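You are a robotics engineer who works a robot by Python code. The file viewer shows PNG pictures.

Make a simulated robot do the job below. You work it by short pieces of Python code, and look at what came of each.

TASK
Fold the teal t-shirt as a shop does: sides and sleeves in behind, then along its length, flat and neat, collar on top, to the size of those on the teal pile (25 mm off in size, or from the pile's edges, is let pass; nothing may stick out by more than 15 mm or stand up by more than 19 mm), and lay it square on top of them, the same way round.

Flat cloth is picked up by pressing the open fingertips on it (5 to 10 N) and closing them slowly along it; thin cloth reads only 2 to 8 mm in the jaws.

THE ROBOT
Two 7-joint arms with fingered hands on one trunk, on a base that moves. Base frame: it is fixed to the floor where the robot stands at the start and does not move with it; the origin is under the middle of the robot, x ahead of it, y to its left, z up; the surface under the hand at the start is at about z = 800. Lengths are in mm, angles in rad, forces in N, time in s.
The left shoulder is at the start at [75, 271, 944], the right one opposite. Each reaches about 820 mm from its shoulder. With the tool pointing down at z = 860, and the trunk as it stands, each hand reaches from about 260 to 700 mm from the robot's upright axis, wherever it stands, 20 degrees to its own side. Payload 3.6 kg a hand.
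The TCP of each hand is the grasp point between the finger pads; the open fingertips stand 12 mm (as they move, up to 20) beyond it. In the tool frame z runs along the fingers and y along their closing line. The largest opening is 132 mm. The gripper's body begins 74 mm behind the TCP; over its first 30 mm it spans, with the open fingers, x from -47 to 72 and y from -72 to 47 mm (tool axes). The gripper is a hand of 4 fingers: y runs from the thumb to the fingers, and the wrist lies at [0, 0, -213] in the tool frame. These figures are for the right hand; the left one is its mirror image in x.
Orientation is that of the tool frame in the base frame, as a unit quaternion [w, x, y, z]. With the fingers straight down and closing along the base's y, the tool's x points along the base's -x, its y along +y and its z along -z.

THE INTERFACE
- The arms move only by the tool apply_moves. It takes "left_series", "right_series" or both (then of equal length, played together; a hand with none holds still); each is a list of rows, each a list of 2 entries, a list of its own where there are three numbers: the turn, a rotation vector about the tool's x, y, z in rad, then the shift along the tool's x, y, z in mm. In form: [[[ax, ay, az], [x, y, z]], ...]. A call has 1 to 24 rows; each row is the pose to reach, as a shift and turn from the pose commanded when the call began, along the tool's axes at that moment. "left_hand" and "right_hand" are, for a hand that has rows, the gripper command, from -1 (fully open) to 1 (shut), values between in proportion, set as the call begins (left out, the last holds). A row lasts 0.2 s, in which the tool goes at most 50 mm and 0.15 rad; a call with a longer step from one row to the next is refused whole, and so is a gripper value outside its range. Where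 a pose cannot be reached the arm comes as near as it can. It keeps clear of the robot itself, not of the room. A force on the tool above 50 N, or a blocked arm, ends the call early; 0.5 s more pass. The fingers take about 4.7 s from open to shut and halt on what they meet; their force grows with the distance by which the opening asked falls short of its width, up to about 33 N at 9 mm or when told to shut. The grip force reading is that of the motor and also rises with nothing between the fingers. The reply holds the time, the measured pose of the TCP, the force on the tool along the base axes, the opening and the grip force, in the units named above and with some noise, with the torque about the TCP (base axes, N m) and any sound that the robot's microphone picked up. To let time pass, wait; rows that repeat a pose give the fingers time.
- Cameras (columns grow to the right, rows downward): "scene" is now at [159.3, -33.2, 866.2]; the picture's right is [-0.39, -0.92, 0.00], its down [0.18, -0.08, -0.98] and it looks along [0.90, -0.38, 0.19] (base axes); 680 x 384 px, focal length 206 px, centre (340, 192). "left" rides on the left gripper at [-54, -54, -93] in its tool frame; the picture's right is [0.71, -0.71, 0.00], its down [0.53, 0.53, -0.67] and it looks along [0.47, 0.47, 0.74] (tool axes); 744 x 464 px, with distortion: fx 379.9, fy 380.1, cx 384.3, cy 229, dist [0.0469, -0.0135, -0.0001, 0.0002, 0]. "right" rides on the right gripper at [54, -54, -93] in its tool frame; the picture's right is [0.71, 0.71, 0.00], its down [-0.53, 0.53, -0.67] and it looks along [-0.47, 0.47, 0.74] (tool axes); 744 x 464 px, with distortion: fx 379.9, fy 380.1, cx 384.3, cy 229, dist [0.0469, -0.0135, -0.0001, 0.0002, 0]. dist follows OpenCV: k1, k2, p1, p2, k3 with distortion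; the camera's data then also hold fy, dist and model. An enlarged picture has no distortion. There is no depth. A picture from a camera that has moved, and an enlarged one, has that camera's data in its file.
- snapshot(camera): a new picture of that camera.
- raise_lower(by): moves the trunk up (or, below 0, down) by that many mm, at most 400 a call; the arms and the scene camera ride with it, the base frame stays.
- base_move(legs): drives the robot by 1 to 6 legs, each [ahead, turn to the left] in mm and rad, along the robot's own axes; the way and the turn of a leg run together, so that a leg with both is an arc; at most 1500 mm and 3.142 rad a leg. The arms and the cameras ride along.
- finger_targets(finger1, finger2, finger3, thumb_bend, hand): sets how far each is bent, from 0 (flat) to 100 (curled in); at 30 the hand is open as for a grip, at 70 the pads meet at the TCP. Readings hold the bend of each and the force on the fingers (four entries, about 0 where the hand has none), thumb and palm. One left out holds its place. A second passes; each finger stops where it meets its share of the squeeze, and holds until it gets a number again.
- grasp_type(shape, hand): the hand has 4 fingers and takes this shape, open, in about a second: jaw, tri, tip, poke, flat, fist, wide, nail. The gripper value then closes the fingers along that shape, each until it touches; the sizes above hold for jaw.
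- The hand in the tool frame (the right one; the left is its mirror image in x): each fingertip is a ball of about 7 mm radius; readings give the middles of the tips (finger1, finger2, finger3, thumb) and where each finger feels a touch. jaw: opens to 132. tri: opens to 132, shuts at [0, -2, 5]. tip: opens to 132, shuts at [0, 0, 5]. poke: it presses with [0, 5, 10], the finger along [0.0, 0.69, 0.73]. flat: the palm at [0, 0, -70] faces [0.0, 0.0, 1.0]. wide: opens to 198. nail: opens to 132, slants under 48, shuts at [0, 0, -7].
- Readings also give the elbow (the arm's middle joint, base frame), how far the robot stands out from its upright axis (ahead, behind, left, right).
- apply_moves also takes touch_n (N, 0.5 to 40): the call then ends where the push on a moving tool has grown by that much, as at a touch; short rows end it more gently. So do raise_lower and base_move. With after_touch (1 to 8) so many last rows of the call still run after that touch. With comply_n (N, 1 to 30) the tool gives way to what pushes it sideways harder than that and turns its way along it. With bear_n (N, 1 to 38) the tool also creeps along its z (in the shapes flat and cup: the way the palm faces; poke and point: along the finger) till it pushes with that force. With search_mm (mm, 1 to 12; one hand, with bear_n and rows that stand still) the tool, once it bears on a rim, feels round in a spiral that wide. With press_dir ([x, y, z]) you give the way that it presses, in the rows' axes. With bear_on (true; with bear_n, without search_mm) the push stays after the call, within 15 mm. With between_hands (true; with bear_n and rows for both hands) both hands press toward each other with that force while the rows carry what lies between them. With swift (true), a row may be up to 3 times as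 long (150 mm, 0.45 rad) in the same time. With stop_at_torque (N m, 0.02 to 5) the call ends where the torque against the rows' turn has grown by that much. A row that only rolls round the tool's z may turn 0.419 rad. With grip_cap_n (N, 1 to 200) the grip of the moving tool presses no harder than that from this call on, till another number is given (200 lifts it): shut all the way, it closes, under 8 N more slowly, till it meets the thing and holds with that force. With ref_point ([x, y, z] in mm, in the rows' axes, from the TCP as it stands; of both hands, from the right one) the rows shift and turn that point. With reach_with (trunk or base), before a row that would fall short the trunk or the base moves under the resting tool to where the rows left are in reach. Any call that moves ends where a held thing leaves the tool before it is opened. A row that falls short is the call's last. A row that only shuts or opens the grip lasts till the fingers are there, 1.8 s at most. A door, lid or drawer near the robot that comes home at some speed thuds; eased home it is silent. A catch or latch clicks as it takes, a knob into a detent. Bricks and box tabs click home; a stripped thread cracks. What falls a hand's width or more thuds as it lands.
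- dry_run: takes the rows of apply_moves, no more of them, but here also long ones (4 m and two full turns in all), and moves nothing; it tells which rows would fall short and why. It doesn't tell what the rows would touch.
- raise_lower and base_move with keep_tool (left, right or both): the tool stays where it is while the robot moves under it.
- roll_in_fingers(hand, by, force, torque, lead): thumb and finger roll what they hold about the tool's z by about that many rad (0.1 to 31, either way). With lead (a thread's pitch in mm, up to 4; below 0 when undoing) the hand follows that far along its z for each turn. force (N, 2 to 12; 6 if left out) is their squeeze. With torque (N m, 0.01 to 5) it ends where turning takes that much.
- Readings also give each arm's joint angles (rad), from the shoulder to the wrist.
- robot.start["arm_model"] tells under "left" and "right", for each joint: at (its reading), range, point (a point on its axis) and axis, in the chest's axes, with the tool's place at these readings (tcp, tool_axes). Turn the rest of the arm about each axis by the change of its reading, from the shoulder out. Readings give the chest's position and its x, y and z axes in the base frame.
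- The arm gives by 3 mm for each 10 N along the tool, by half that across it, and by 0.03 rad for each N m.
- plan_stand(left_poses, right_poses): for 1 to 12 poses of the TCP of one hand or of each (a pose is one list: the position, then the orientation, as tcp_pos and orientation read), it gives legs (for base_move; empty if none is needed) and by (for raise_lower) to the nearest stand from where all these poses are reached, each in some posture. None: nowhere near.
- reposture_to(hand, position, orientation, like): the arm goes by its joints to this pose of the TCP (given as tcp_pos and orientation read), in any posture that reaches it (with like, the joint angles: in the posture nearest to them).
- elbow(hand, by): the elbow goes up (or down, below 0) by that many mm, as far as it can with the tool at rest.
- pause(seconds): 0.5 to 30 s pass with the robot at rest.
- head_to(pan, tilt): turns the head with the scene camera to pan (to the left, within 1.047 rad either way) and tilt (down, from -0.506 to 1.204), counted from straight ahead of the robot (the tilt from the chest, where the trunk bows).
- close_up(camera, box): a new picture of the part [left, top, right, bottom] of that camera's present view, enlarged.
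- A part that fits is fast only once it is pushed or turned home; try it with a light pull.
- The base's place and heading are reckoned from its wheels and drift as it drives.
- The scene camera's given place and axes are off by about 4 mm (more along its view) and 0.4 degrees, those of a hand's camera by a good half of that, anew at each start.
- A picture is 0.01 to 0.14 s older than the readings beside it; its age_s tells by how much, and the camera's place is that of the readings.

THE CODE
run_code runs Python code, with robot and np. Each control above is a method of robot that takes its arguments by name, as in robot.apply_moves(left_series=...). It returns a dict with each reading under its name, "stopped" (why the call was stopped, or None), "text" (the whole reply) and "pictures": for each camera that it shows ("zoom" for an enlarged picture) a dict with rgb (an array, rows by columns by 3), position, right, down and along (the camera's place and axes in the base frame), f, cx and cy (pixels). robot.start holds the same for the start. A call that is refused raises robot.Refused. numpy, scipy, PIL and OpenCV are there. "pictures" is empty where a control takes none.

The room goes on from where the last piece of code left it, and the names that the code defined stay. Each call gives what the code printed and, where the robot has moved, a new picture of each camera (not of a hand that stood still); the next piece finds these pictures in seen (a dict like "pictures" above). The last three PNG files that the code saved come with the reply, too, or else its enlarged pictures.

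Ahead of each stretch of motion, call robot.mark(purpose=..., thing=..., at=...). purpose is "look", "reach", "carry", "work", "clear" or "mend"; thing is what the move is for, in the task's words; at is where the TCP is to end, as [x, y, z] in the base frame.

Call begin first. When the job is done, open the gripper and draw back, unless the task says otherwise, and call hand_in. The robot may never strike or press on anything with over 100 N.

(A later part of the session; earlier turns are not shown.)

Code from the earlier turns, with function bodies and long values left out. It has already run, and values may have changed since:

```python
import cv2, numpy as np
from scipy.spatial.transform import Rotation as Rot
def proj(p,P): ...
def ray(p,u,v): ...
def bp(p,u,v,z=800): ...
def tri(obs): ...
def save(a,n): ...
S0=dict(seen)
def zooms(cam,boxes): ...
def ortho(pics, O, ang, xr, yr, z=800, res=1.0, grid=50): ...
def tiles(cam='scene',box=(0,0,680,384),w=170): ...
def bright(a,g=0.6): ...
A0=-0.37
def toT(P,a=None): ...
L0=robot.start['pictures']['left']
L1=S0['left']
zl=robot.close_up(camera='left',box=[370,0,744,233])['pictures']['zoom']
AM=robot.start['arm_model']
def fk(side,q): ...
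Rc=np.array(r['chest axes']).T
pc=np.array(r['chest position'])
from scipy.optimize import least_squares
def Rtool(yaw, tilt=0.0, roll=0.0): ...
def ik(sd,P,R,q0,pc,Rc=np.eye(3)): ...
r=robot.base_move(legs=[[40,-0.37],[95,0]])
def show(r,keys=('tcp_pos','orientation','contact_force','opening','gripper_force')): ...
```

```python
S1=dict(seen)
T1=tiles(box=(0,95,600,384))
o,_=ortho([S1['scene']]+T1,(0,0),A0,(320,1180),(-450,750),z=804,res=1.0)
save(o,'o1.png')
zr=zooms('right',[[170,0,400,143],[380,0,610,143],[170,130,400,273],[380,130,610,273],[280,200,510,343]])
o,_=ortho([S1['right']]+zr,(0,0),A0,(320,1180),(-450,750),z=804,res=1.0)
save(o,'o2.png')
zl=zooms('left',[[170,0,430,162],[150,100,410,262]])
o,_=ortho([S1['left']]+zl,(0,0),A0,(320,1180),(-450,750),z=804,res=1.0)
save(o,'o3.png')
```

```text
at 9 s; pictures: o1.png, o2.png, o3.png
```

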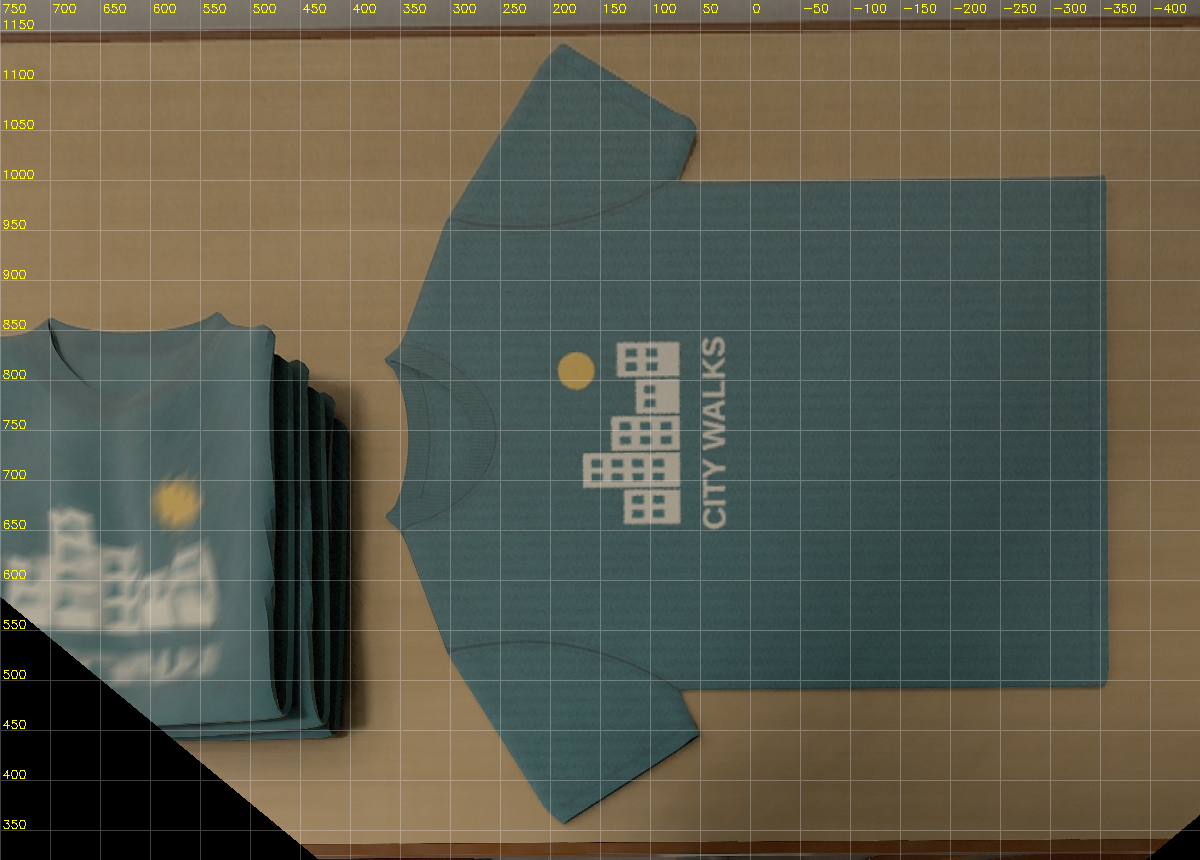

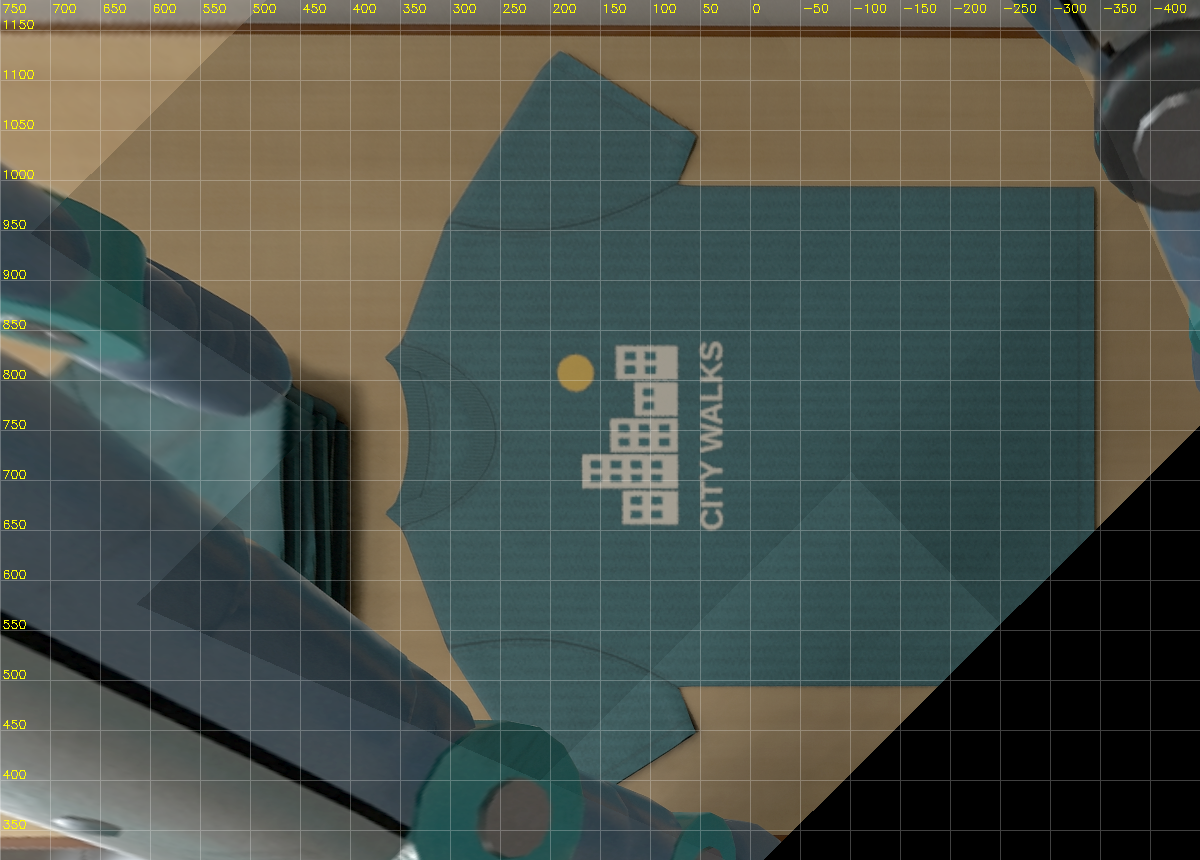

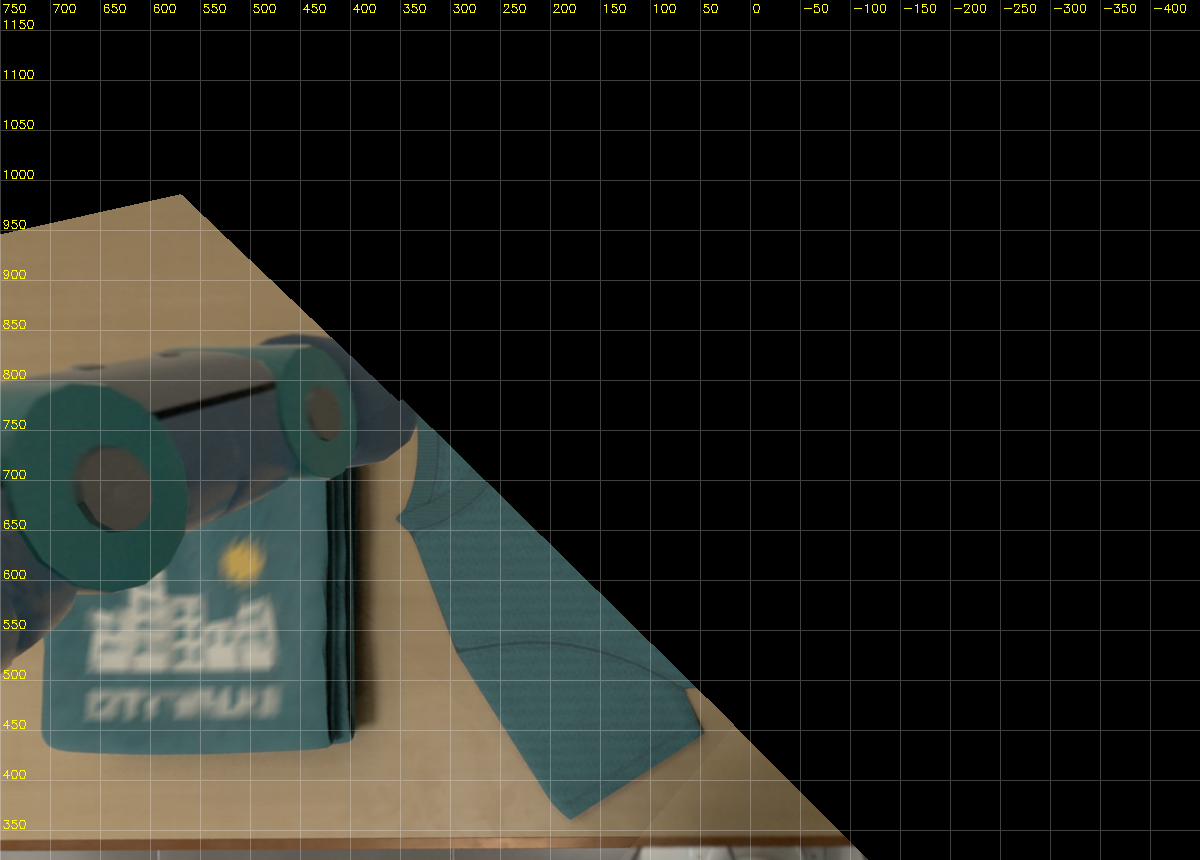

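```python
from scipy.spatial.transform import Slerp
def RZ(a): return Rot.from_rotvec([0,0,a]).as_matrix()
def toB(P): return RZ(A0)@np.asarray(P,float)
def poseT(sd,rr=None):
    rr=rr or r;q=rr[sd+'_orientation']
    return toT(rr[sd+'_tcp_pos']), RZ(-A0)@Rot.from_quat([q[1],q[2],q[3],q[0]]).as_matrix()
def rows(sd,poses):
    P0,R0=poseT(sd)
    return [[Rot.from_matrix(R0.T@R).as_rotvec().round(4).tolist(),(R0.T@(np.asarray(P,float)-P0)).round(2).tolist()] for P,R in poses]
def path(sd,pts,R1,n,ease=True,rspan=(0,1),smooth=0):
    P0,R0=poseT(sd);W=np.array([P0]+[np.array(p,float) for p in pts])
    d=np.r_[0,np.cumsum(np.linalg.norm(np.diff(W,axis=0),axis=1)+1e-6)]
    t=np.arange(1,n+1)/n
    if ease:
        v=np.minimum(1,np.minimum(np.arange(1,n+1),np.arange(n,0,-1))/3.);t=np.cumsum(v)/v.sum()
    sl=Slerp([0,1],Rot.from_matrix([R0,R0 if R1 is None else R1]))
    out=[]
    for u in t:
        w=min(smooth,u*d[-1],(1-u)*d[-1]);ss=u*d[-1]+np.linspace(-w,w,9)
        P=np.array([np.interp(ss,d,W[:,i]).mean() for i in range(3)])
        out.append((P,sl(np.clip((u-rspan[0])/(rspan[1]-rspan[0]),0,1)).as_matrix()))
    return out
def go(L=None,R=None,dry=False,**kw):
    global r
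    a={}
    if L is not None:a['left_series']=rows('left',L)
    if R is not None:a['right_series']=rows('right',R)
    if dry: print(robot.dry_run(**a)['text']);return
    r=robot.apply_moves(**a,**kw);st();return r
def st():
    print('t',r['time'],'stopped',r['stopped'],'chest',r['chest position'])
    for sd in('left','right'):
        P,R=poseT(sd);print(' ',sd,P.round(1),'z',R[:,2].round(2),'y',R[:,1].round(2),'F',toT(r[sd+'_contact_force']).round(1),'open',r[sd+'_opening'],'grip',r[sd+'_gripper_force'],'ff',r[sd+'_finger forces'])
    known=('time','left_','right_','trunk','robot x','stands','chest','head')
    for l in r['text'].split('\n'):
        if not l.startswith(known): print('  >',l)
def gv(w): return 1-2*w/132
robot.mark(purpose="reach", thing="teal t-shirt, near side fold line", at=toB([604,-328,860]).round().tolist())
r=robot.grasp_type(shape='tip',hand='left');r=robot.grasp_type(shape='tip',hand='right');st()
print(r['left_fingertips'],r['right_fingertips'],r['left_bend'])
L=path('left',[[600,275,1000],[604,280,885]],Rtool(0),20,rspan=(0,.85),smooth=80)
R=path('right',[[600,-328,1000],[604,-328,885]],Rtool(0),20,rspan=(0,.85),smooth=80)
go(L,R,dry=True)
```

```text
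t 10.9 stopped None chest [131.7, -33.6, 1260.5]
  left [ 528.9   27.9 1490.1] z [ 0.06 -0.01 -1.  ] y [-0.01  1.   -0.01] F [0.  0.4 0. ] open 131.7 grip 0.1 ff [0.0, 0.0, 0.1, 0.0, 0.0, 0.2]
  right [ 511.8 -286.2 1378.8] z [-0.  0. -1.] y [0. 1. 0.] F [0.3 0.1 0.2] open 132.0 grip 0.0 ff [0.0, 0.0, 0.0, 0.0, 0.0, 0.1]
[[-90.5, -0.1, -5.8], [-0.4, 72.9, 4.5], [90.3, 0.2, -4.9], [0.7, -73.3, 5.0]] [[94.1, 0.3, -7.0], [-0.1, 71.5, 5.3], [-94.0, 0.3, -7.2], [-0.3, -72.8, 4.9]] [10.0, 30.0, 10.0, 30.0]
every row is in reach
left fingertips at the last pose, as now bent (base frame): [[631.0, -43.0, 891.0], [732.0, 16.0, 881.0], [697.0, 127.0, 891.0], [596.0, 69.0, 881.0]]
right fingertips at the last pose, as now bent (base frame): [[478.0, -437.0, 893.0], [512.0, -550.0, 882.0], [410.0, -612.0, 894.0], [376.0, -498.0, 881.0]]
at 11 s; pictures: scene
```

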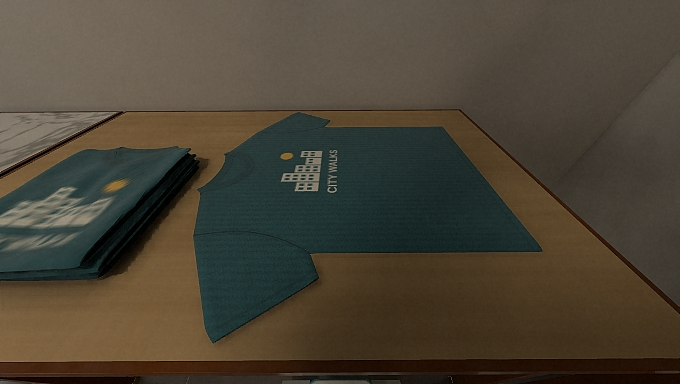

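```python
go(L,R,left_hand=gv(46),right_hand=gv(46))
print(r['left_fingertips'],r['right_fingertips'],r['left_joint angles'],r['right_joint angles'])
```

```text
t 16.1 stopped None chest [132.0, -33.4, 1261.5]
  left [603.9 279.2 886.6] z [ 0. -0. -1.] y [ 1. -0.  0.] F [0.  0.2 0. ] open 45.4 grip 0.1 ff [0.0, 0.0, 0.0, 0.0, 0.0, 0.0]
  right [ 604.2 -328.5  887.2] z [ 0. -0. -1.] y [1. 0. 0.] F [0.1 0.  0.2] open 46.2 grip 0.0 ff [0.0, 0.0, 0.0, 0.1, 0.0, 0.0]
  > left joints allow a turn about the tool's z of: [0.698, -5.411]
  > right joints allow a turn about the tool's z of: [2.269, -3.665]
[[-92.2, 0.1, -6.3], [0.2, 28.8, 5.2], [92.7, 0.2, -6.5], [0.6, -29.5, 5.8]] [[95.8, 0.3, -8.6], [0.3, 30.4, 4.5], [-95.4, 0.5, -8.6], [0.1, -30.3, 5.9]] [1.614, 0.789, -2.192, 1.571, -1.311, 0.716, -2.234] [1.309, 1.061, -1.785, 1.564, 1.595, -0.958, 0.756]
at 16 s; pictures: scene, right, left
```

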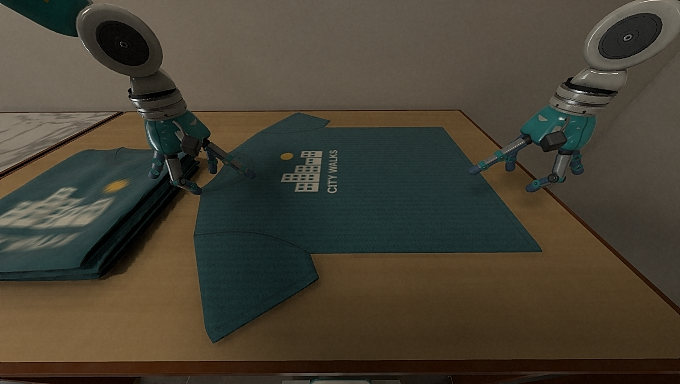

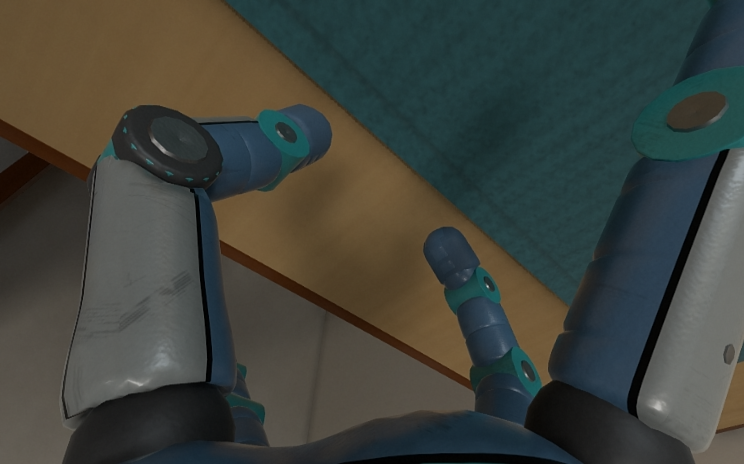

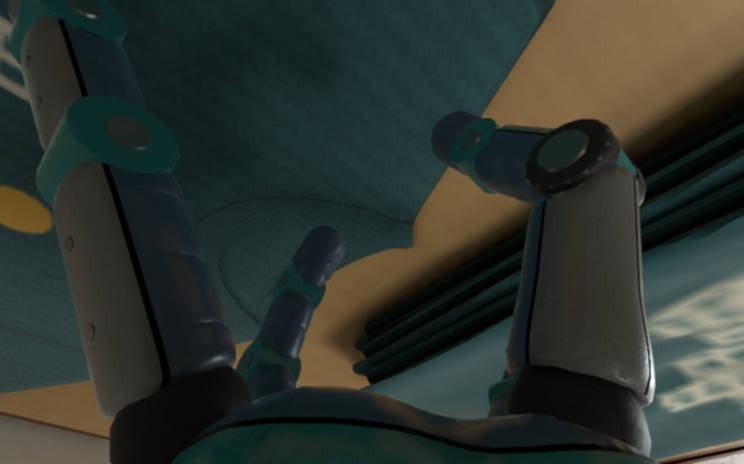

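```python
def pT(p,u,v,z=804): return toT(bp(p,u,v,z)).round(1)
print('hem',pT(seen['right'],230,5),pT(seen['right'],400,160),pT(seen['right'],565,300))
print('shoulder',pT(seen['left'],553,3),pT(seen['left'],490,105),pT(seen['left'],416,215),pT(seen['left'],412,246))
print('pile bottom',pT(seen['left'],365,328,803),pT(seen['left'],520,228,803),pT(seen['left'],740,92,803))
z1=robot.close_up(camera='scene',box=[110,100,290,220])['pictures']['zoom']
z2=robot.close_up(camera='scene',box=[450,100,630,220])['pictures']['zoom']
save(np.hstack([bright(z1['rgb']),bright(z2['rgb'])]),'a.png')
```

```text
hem [ 533.  -346.1  804. ] [ 633.9 -346.8  804. ] [ 809.  -343.5  804. ]
shoulder [530.6 299.4 804. ] [572.4 317.  804. ] [643.3 343.  804. ] [662.8 360.8 804. ]
pile bottom [754.  403.7 803. ] [605.3 397.5 803. ] [489.  394.7 803. ]
at 16 s; pictures: a.png
```

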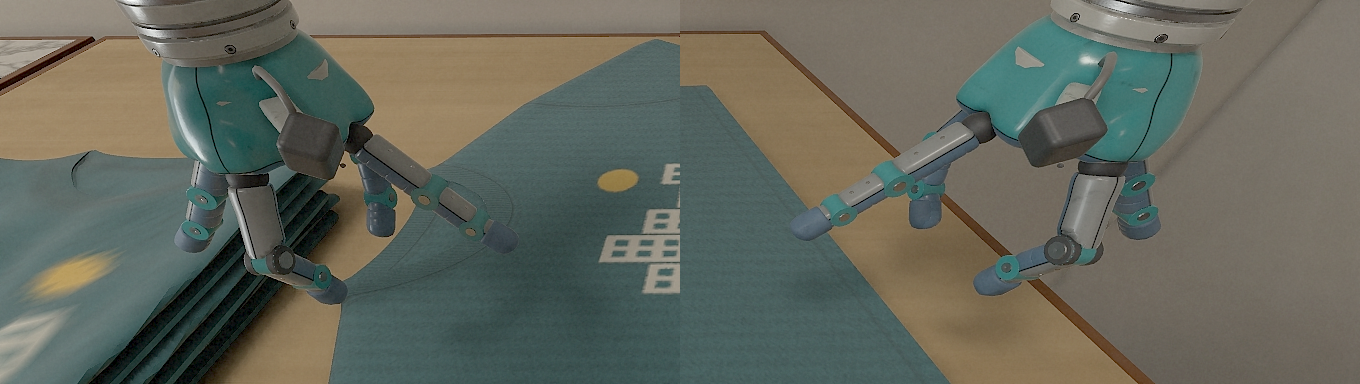

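```python
go(path('left',[[604,286,826]],Rtool(0),4),path('right',[[604,-326,826]],Rtool(0),4))
Z=[[0,0,0],[0,0,0]]
r=robot.apply_moves(left_series=[Z]*7,right_series=[Z]*7,bear_n=7);st()
```

```text
t 17.4 stopped None chest [132.1, -33.4, 1261.5]
  left [603.3 286.9 825.5] z [-0.  0. -1.] y [ 1. -0. -0.] F [-0.2  0.2  0. ] open 45.4 grip 0.1 ff [0.0, 0.1, 0.0, 0.0, 0.1, 0.1]
  right [ 603.7 -325.6  825.3] z [ 0.  0. -1.] y [1. 0. 0.] F [0.2 0.1 0.3] open 46.2 grip 0.1 ff [0.0, 0.0, 0.0, 0.1, 0.0, 0.1]
  > left joints allow a turn about the tool's z of: [0.698, -5.411]
  > right joints allow a turn about the tool's z of: [2.269, -3.665]
t 19.1 stopped None chest [130.8, -33.3, 1261.4]
  left [603.5 286.2 815.7] z [ 0.  0. -1.] y [1. 0. 0.] F [-0.7  0.9  7.5] open 46.1 grip 0.2 ff [0.0, 0.0, 0.1, 0.0, 0.1, 0.2]
  right [ 604.3 -325.4  812.6] z [ 0.  0. -1.] y [1. 0. 0.] F [-0.1 -0.8  7.1] open 47.2 grip 0.1 ff [0.1, 0.0, 0.1, 0.0, 0.1, 0.0]
  > left joints allow a turn about the tool's z of: [0.698, -5.411]
  > right joints allow a turn about the tool's z of: [2.269, -3.665]
at 19 s; pictures: scene, right, left
```

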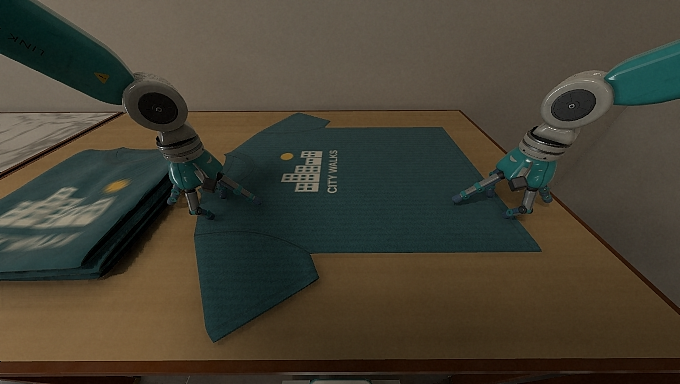

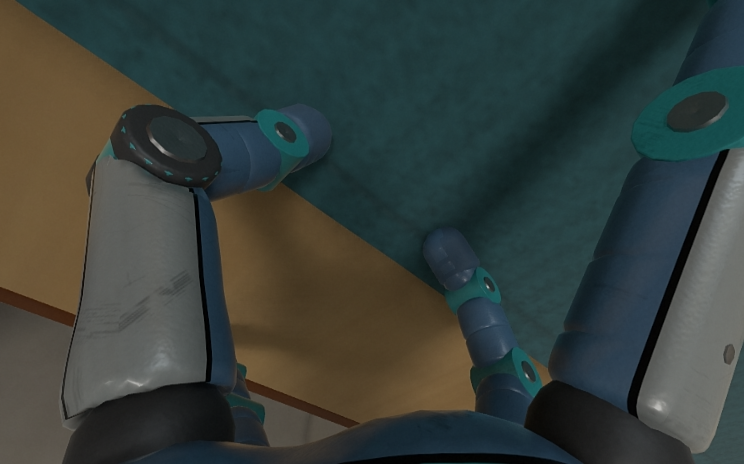

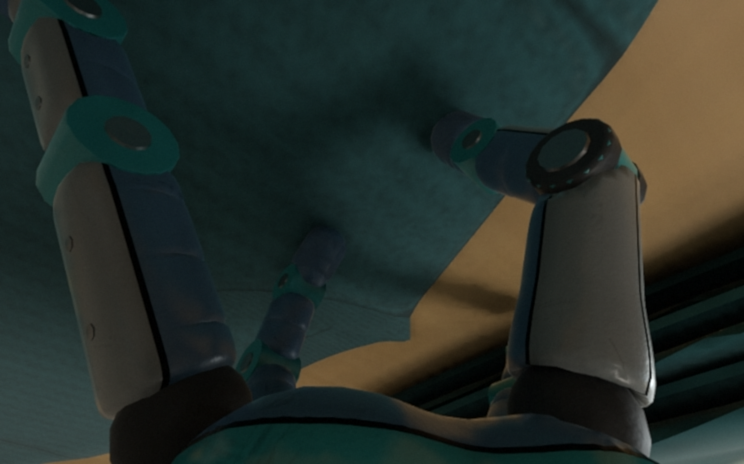

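```python
robot.mark(purpose="work", thing="teal t-shirt, fold near side and sleeve in behind", at=toB([410,-360,815]).round().tolist())
r=robot.apply_moves(left_series=[Z]*12,right_series=[Z]*12,bear_n=7,left_hand=1,right_hand=1);st()
print(r['left_fingertips'],r['right_fingertips'])
```

```text
t 24.1 stopped None chest [130.9, -33.3, 1261.4]
  left [603.9 285.8 815.6] z [ 0. -0. -1.] y [1. 0. 0.] F [-0.7 -0.5  6.9] open 2.0 grip 33.1 ff [0.0, 0.0, 0.0, 0.0, 0.1, 0.1]
  right [ 604.4 -324.4  812. ] z [ 0.    0.01 -1.  ] y [1. 0. 0.] F [0.7 0.6 6.7] open 3.1 grip 32.9 ff [0.0, 0.1, 0.0, 0.1, 0.1, 0.0]
  > left joints allow a turn about the tool's z of: [0.698, -5.411]
  > right joints allow a turn about the tool's z of: [2.269, -3.665]
[[-76.1, 0.1, 3.4], [-0.1, 10.7, 4.8], [76.3, 0.4, 3.9], [0.6, -4.2, 5.2]] [[85.3, -0.2, -1.8], [-0.6, 9.7, 4.4], [-75.1, 0.1, 4.4], [0.2, -3.9, 3.8]]
at 24 s; pictures: scene, right, left
```

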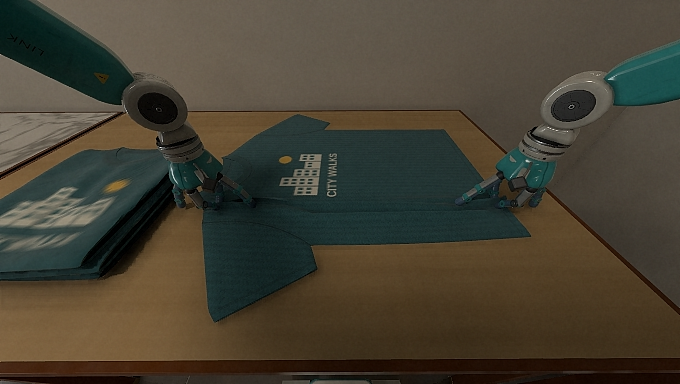

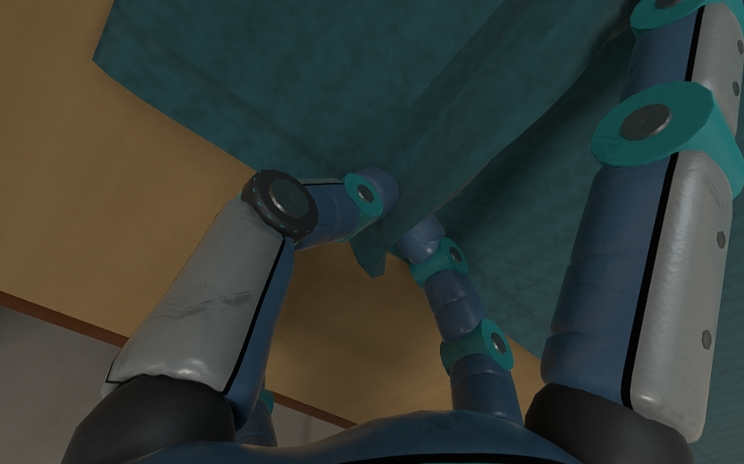

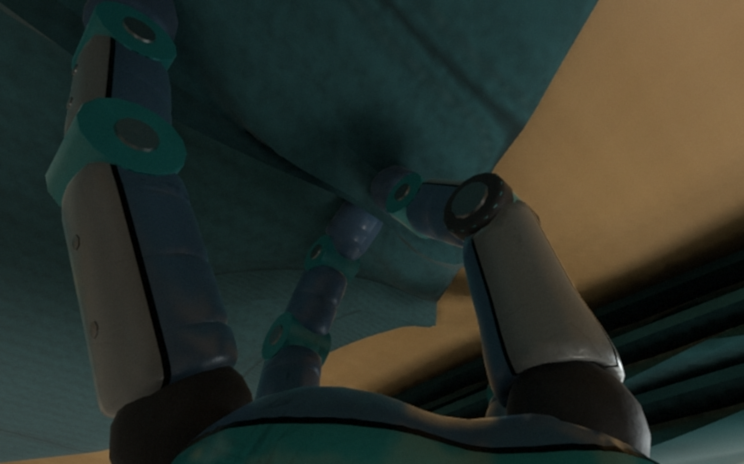

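```python
go(path('left',[[612,287,920]],Rtool(0),7),path('right',[[612,-327,917]],Rtool(0),7))
z1=robot.close_up(camera='scene',box=[140,90,360,300])['pictures']['zoom']
z2=robot.close_up(camera='scene',box=[400,90,620,300])['pictures']['zoom']
save(np.hstack([bright(z1['rgb']),bright(z2['rgb'])]),'a.png')
```

```text
t 26.0 stopped None chest [132.1, -34.1, 1260.5]
  left [611.4 286.7 916.8] z [-0. -0. -1.] y [ 1. -0. -0.] F [-0.  -1.  -0.1] open 2.0 grip 33.0 ff [0.1, 0.1, 0.0, 0.0, 0.0, 0.0]
  right [ 611.3 -327.7  912.4] z [-0. -0. -1.] y [ 1.   -0.01 -0.  ] F [ 0.3  1.3 -0.2] open 2.9 grip 32.7 ff [0.0, 0.0, 0.1, 0.0, 0.0, 0.0]
  > left joints allow a turn about the tool's z of: [0.698, -5.585]
  > right joints allow a turn about the tool's z of: [2.269, -3.665]
at 26 s; pictures: scene, right, left, a.png
```

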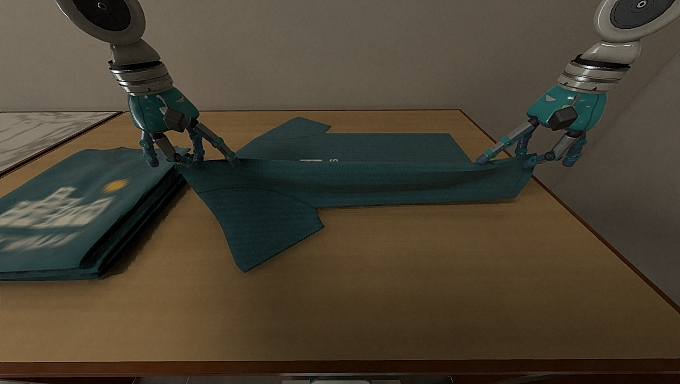

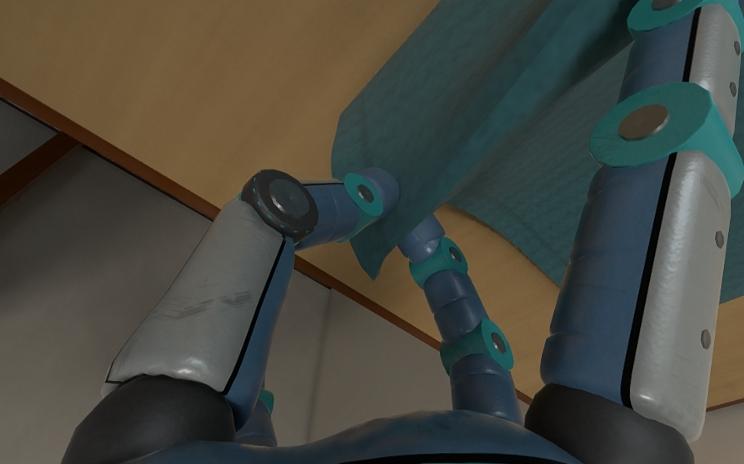

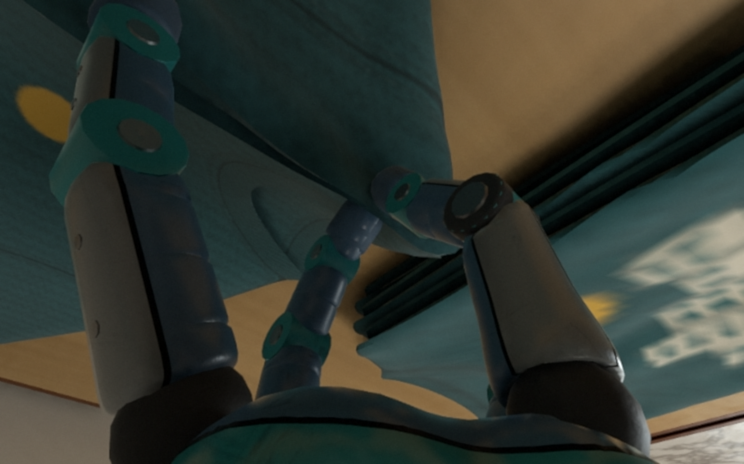

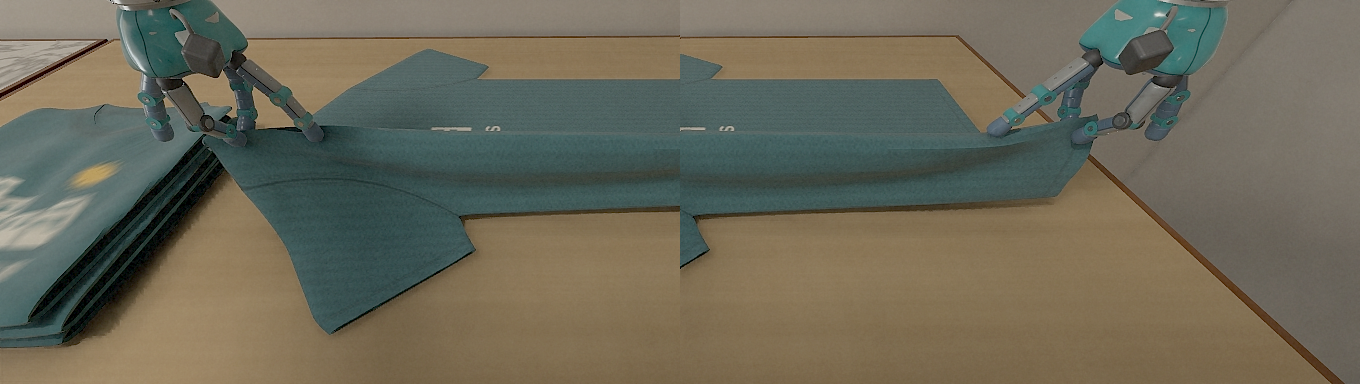

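```python
go(path('left',[[615,288,1068]],Rtool(0),8),path('right',[[615,-330,1066]],Rtool(0),8))
z1=robot.close_up(camera='scene',box=[100,20,360,280])['pictures']['zoom']
z2=robot.close_up(camera='scene',box=[400,20,660,280])['pictures']['zoom']
save(np.hstack([bright(z1['rgb']),bright(z2['rgb'])]),'a.png')
```

```text
t 28.8 stopped None chest [131.9, -33.9, 1260.9]
  left [ 615.6  287.9 1068.6] z [-0.  0. -1.] y [ 1.  0. -0.] F [-0.  -1.3 -0.4] open 2.0 grip 33.3 ff [0.1, 0.0, 0.0, 0.0, 0.0, 0.0]
  right [ 615.9 -330.  1066.4] z [-0.  0. -1.] y [ 1.  0. -0.] F [ 0.2  1.4 -0.5] open 2.9 grip 32.9 ff [0.1, 0.0, 0.0, 0.0, 0.0, 0.1]
  > left joints allow a turn about the tool's z of: [0.698, -5.585]
  > right joints allow a turn about the tool's z of: [2.269, -3.665]
at 29 s; pictures: scene, right, left, a.png
```

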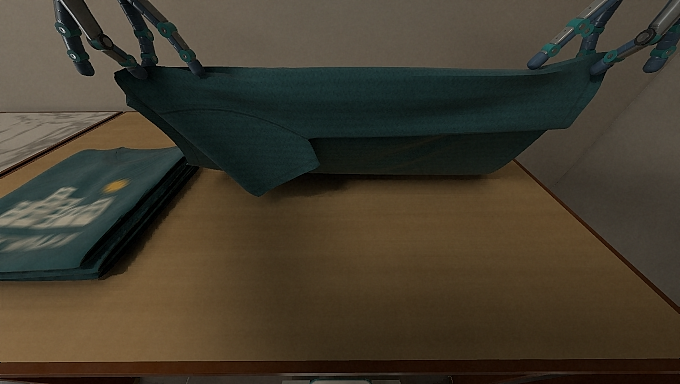

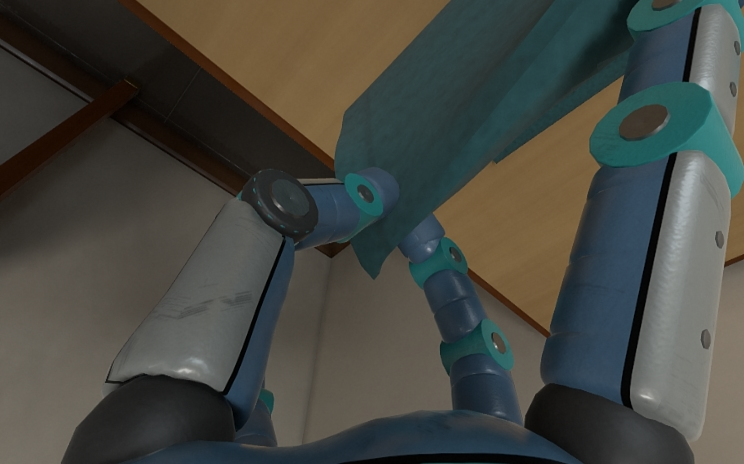

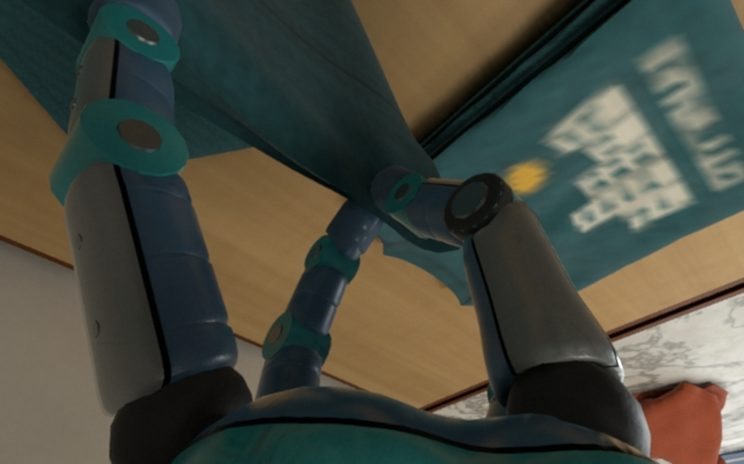

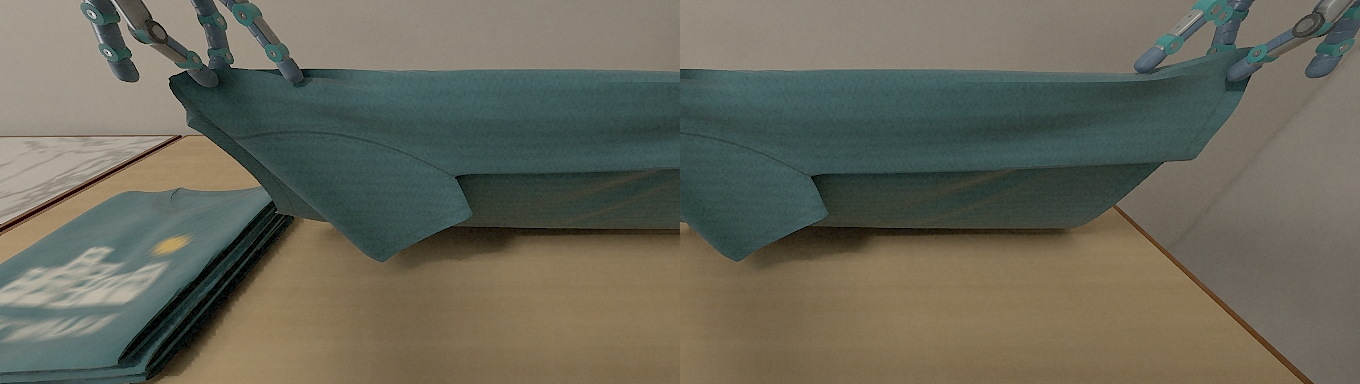

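```python
def onplane(p,u,v,axis,val):
    o=toT(p['position']);d=toT(ray(p,u,v));return (o+d*(val-o[axis])/d[axis]).round(1)
for Y in(175,185,195): print('tip',onplane(z1,383,262,1,Y))
print('armpit',onplane(z1,457,177,1,70),'hemcorner',onplane(z2,515,159,1,-346))
print('body contact',pT(z1,600,229,800))
print('ridge mid',onplane(z1,660,70,0,625))
```

```text
tip [580.6 175.  858.7]
tip [598.8 185.  840.8]
tip [616.9 195.  823. ]
armpit [615.6  70.  964.2] hemcorner [ 603.1 -346.   992.8]
body contact [ 725.7 -159.4  800. ]
ridge mid [ 625.  -133.4 1072. ]
at 29 s; pictures: none, as the robot has not moved
```

```python
def both(pts,yl,yr,n,dzl=0,dzr=-3,Rl=None,Rr=None,**kw):
    L=path('left',[[x,yl,z+dzl] for x,z in pts],Rl,n,**kw)
    R=path('right',[[x,yr,z+dzr] for x,z in pts],Rr,n,**kw)
    return L,R
L,R=both([(680,1056),(668,1032),(560,952),(445,850),(402,826)],288,-330,24,Rl=Rtool(0),Rr=Rtool(0),smooth=15)
go(L,R,dry=True)
go(L,R)
```

```text
every row is in reach
left fingertips at the last pose, as now bent (base frame): [[452.0, 53.0, 821.0], [489.0, 120.0, 820.0], [507.0, 194.0, 821.0], [476.0, 125.0, 820.0]]
right fingertips at the last pose, as now bent (base frame): [[287.0, -374.0, 822.0], [265.0, -457.0, 817.0], [229.0, -523.0, 818.0], [253.0, -452.0, 818.0]]
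t 35.5 stopped None chest [131.8, -33.5, 1260.7]
  left [402.7 288.4 825.7] z [ 0. -0. -1.] y [1. 0. 0.] F [ 0.6 -1.3 -0.1] open 2.0 grip 33.0 ff [0.1, 0.0, 0.0, 0.0, 0.0, 0.0]
  right [ 402.4 -330.2  821.8] z [-0. -0. -1.] y [ 1.  0. -0.] F [0.9 1.5 0.5] open 2.9 grip 33.3 ff [0.1, 0.0, 0.0, 0.1, 0.1, 0.0]
  > left joints allow a turn about the tool's z of: [2.094, -5.76]
  > right joints allow a turn about the tool's z of: [1.92, -4.887]
at 36 s; pictures: scene, right, left
```

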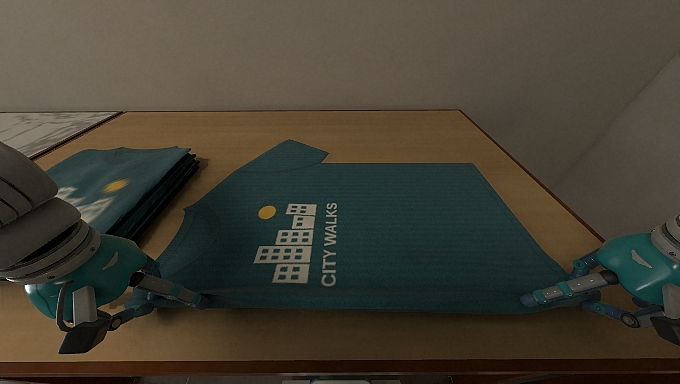

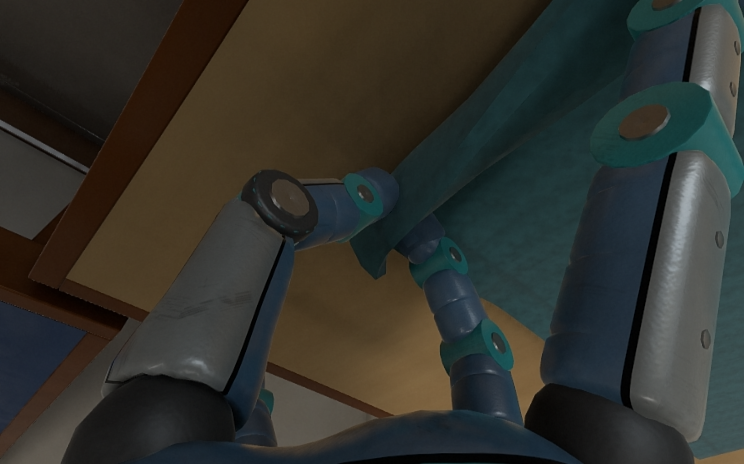

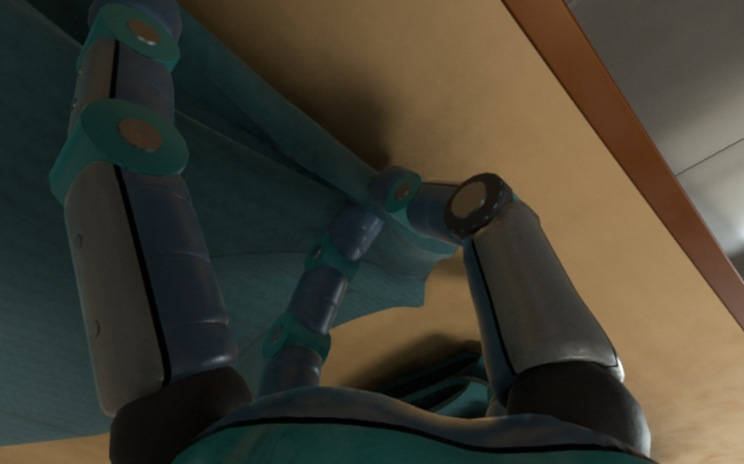

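```python
robot.mark(purpose="clear", thing="teal t-shirt", at=toB([560,-330,960]).round().tolist())
def seq(sd,offs,R=None):
    P0,R0=poseT(sd);return [(P0+np.array(o,float),R0 if R is None else R) for o in offs]
offs=[(-2,0,0),(-5,0,0),(-9,0,0),(-13,0,0),(-17,0,0),(-21,0,0),(-25,0,1),(-29,0,4),(-32,0,14),(-32,0,34),(-25,0,62),(-8,0,90),(20,0,112),(55,0,126),(90,0,133),(120,0,135),(140,0,135),(150,0,135)]
go(seq('left',offs,Rtool(0)),seq('right',offs,Rtool(0)),left_hand=gv(46),right_hand=gv(46))
T2=tiles(box=(120,120,630,345))
o,_=ortho([seen['scene']]+T2,(0,0),A0,(320,980),(-450,450),z=805,res=0.75)
save(o,'o1.png')
```

```text
t 40.1 stopped None chest [131.8, -33.5, 1260.3]
  left [552.1 287.8 960.2] z [-0.  0. -1.] y [ 1.  0. -0.] F [-0.1 -0.   0. ] open 46.8 grip 0.0 ff [0.1, 0.0, 0.1, 0.0, 0.1, 0.1]
  right [ 551.8 -330.3  957.5] z [ 0.  0. -1.] y [ 1. -0.  0.] F [0.3 0.  0.2] open 47.2 grip 0.0 ff [0.0, 0.1, 0.0, 0.0, 0.0, 0.0]
  > left joints allow a turn about the tool's z of: [0.873, -5.236]
  > right joints allow a turn about the tool's z of: [2.094, -3.84]
at 40 s; pictures: scene, right, left, o1.png
```

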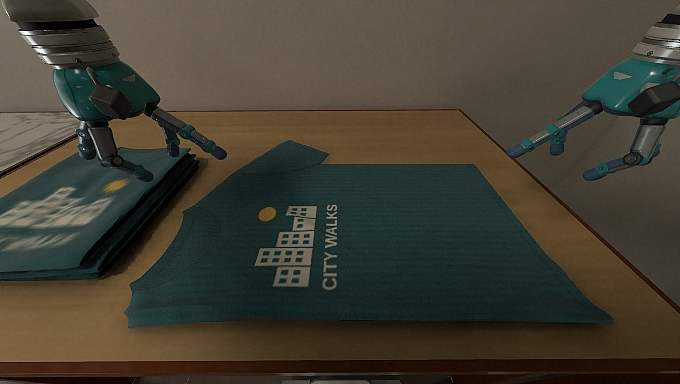

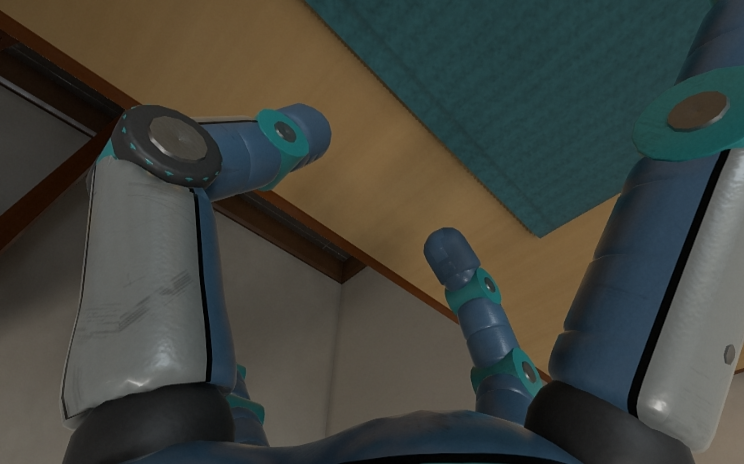

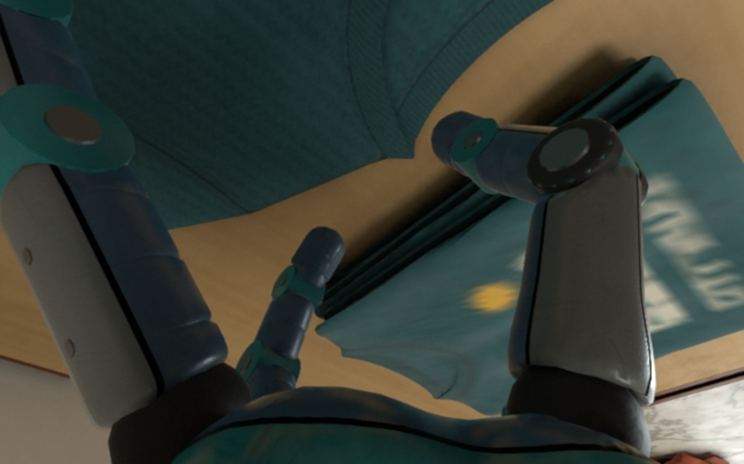

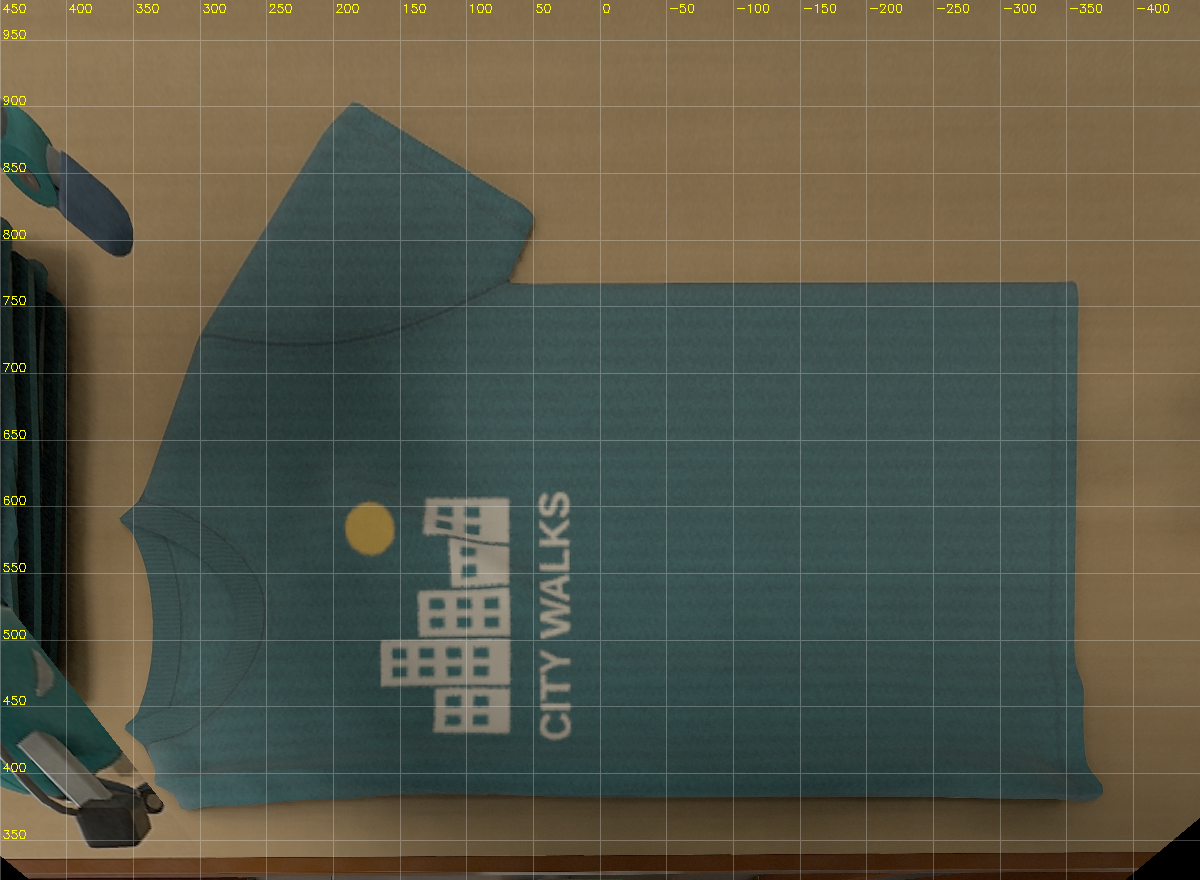

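```python
z1=robot.close_up(camera='scene',box=[110,270,223,334])['pictures']['zoom']
z2=robot.close_up(camera='scene',box=[520,270,633,334])['pictures']['zoom']
z3=robot.close_up(camera='scene',box=[230,190,360,264])['pictures']['zoom']
z4=robot.close_up(camera='scene',box=[300,280,413,344])['pictures']['zoom']
save(np.vstack([np.hstack([bright(z1['rgb']),bright(z2['rgb'])]),np.hstack([bright(z3['rgb']),bright(z4['rgb'])])]),'a.png')
print('far hem corner',pT(seen['right'],540,237),'hem',pT(seen['right'],305,2),'side',pT(seen['right'],615,196))
print('neck tip',pT(seen['left'],414,158),'shoulder',pT(seen['left'],380,160),pT(seen['left'],250,212),pT(seen['left'],310,187))
```

```text
far hem corner [ 760.6 -344.7  804. ] hem [ 502.5 -344.   804. ] side [ 762.2 -279.6  804. ]
neck tip [592.7 358.1 804. ] shoulder [612.1 341.1 804. ] [726.3 299.2 804. ] [669.8 319.  804. ]
at 40 s; pictures: a.png
```

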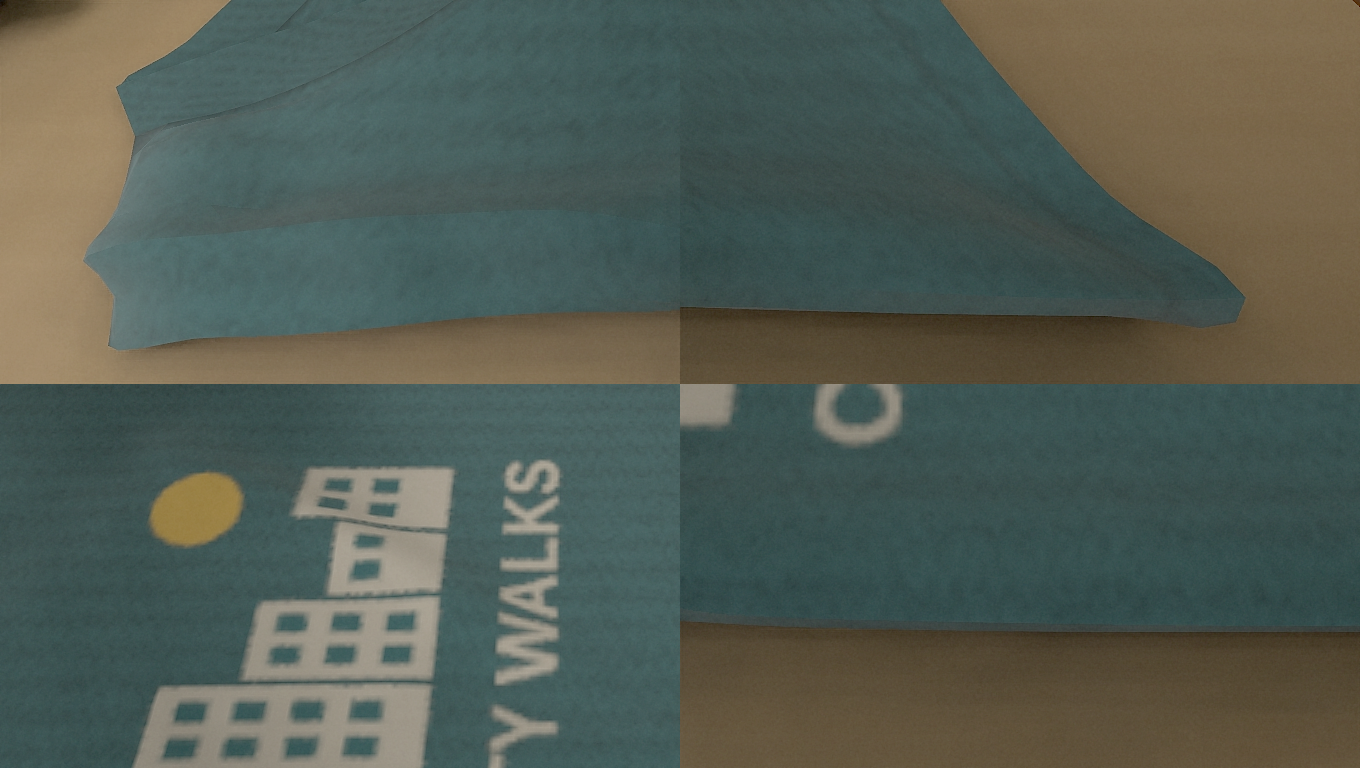

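```python
robot.mark(purpose="reach", thing="teal t-shirt, far side fold line", at=toB([661,-324,813]).round().tolist())
L=path('left',[[650,284,890],[661,284,860],[661,284,826]],Rtool(0),9,smooth=25)
R=path('right',[[650,-324,888],[661,-324,858],[661,-324,823]],Rtool(0),9,smooth=25)
go(L,R)
r=robot.apply_moves(left_series=[Z]*6,right_series=[Z]*6,bear_n=7);st()
```

```text
t 43.1 stopped None chest [132.1, -33.6, 1260.7]
  left [661.5 284.1 826.2] z [-0.  0. -1.] y [ 1.  0. -0.] F [ 0.3  0.2 -0.2] open 46.8 grip 0.1 ff [0.0, 0.0, 0.0, 0.0, 0.0, 0.0]
  right [ 661.3 -323.7  823.2] z [ 0. -0. -1.] y [1. 0. 0.] F [0.4 0.1 0.2] open 47.2 grip 0.1 ff [0.0, 0.1, 0.0, 0.1, 0.0, 0.1]
  > left joints allow a turn about the tool's z of: [0.524, -5.76]
  > right joints allow a turn about the tool's z of: [2.443, -3.491]
t 44.7 stopped None chest [130.9, -33.1, 1260.6]
  left [661.7 283.9 815.7] z [ 0.  0. -1.] y [1. 0. 0.] F [0.  1.1 7. ] open 47.4 grip 0.1 ff [0.0, 0.0, 0.1, 0.0, 0.0, 0.1]
  right [ 661.6 -323.9  812.7] z [ 0. -0. -1.] y [1. 0. 0.] F [ 0.3 -0.3  7.3] open 47.2 grip 0.2 ff [0.1, 0.0, 0.0, 0.0, 0.0, 0.0]
  > left joints allow a turn about the tool's z of: [0.524, -5.76]
  > right joints allow a turn about the tool's z of: [2.618, -3.491]
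at 45 s; pictures: scene, right, left
```

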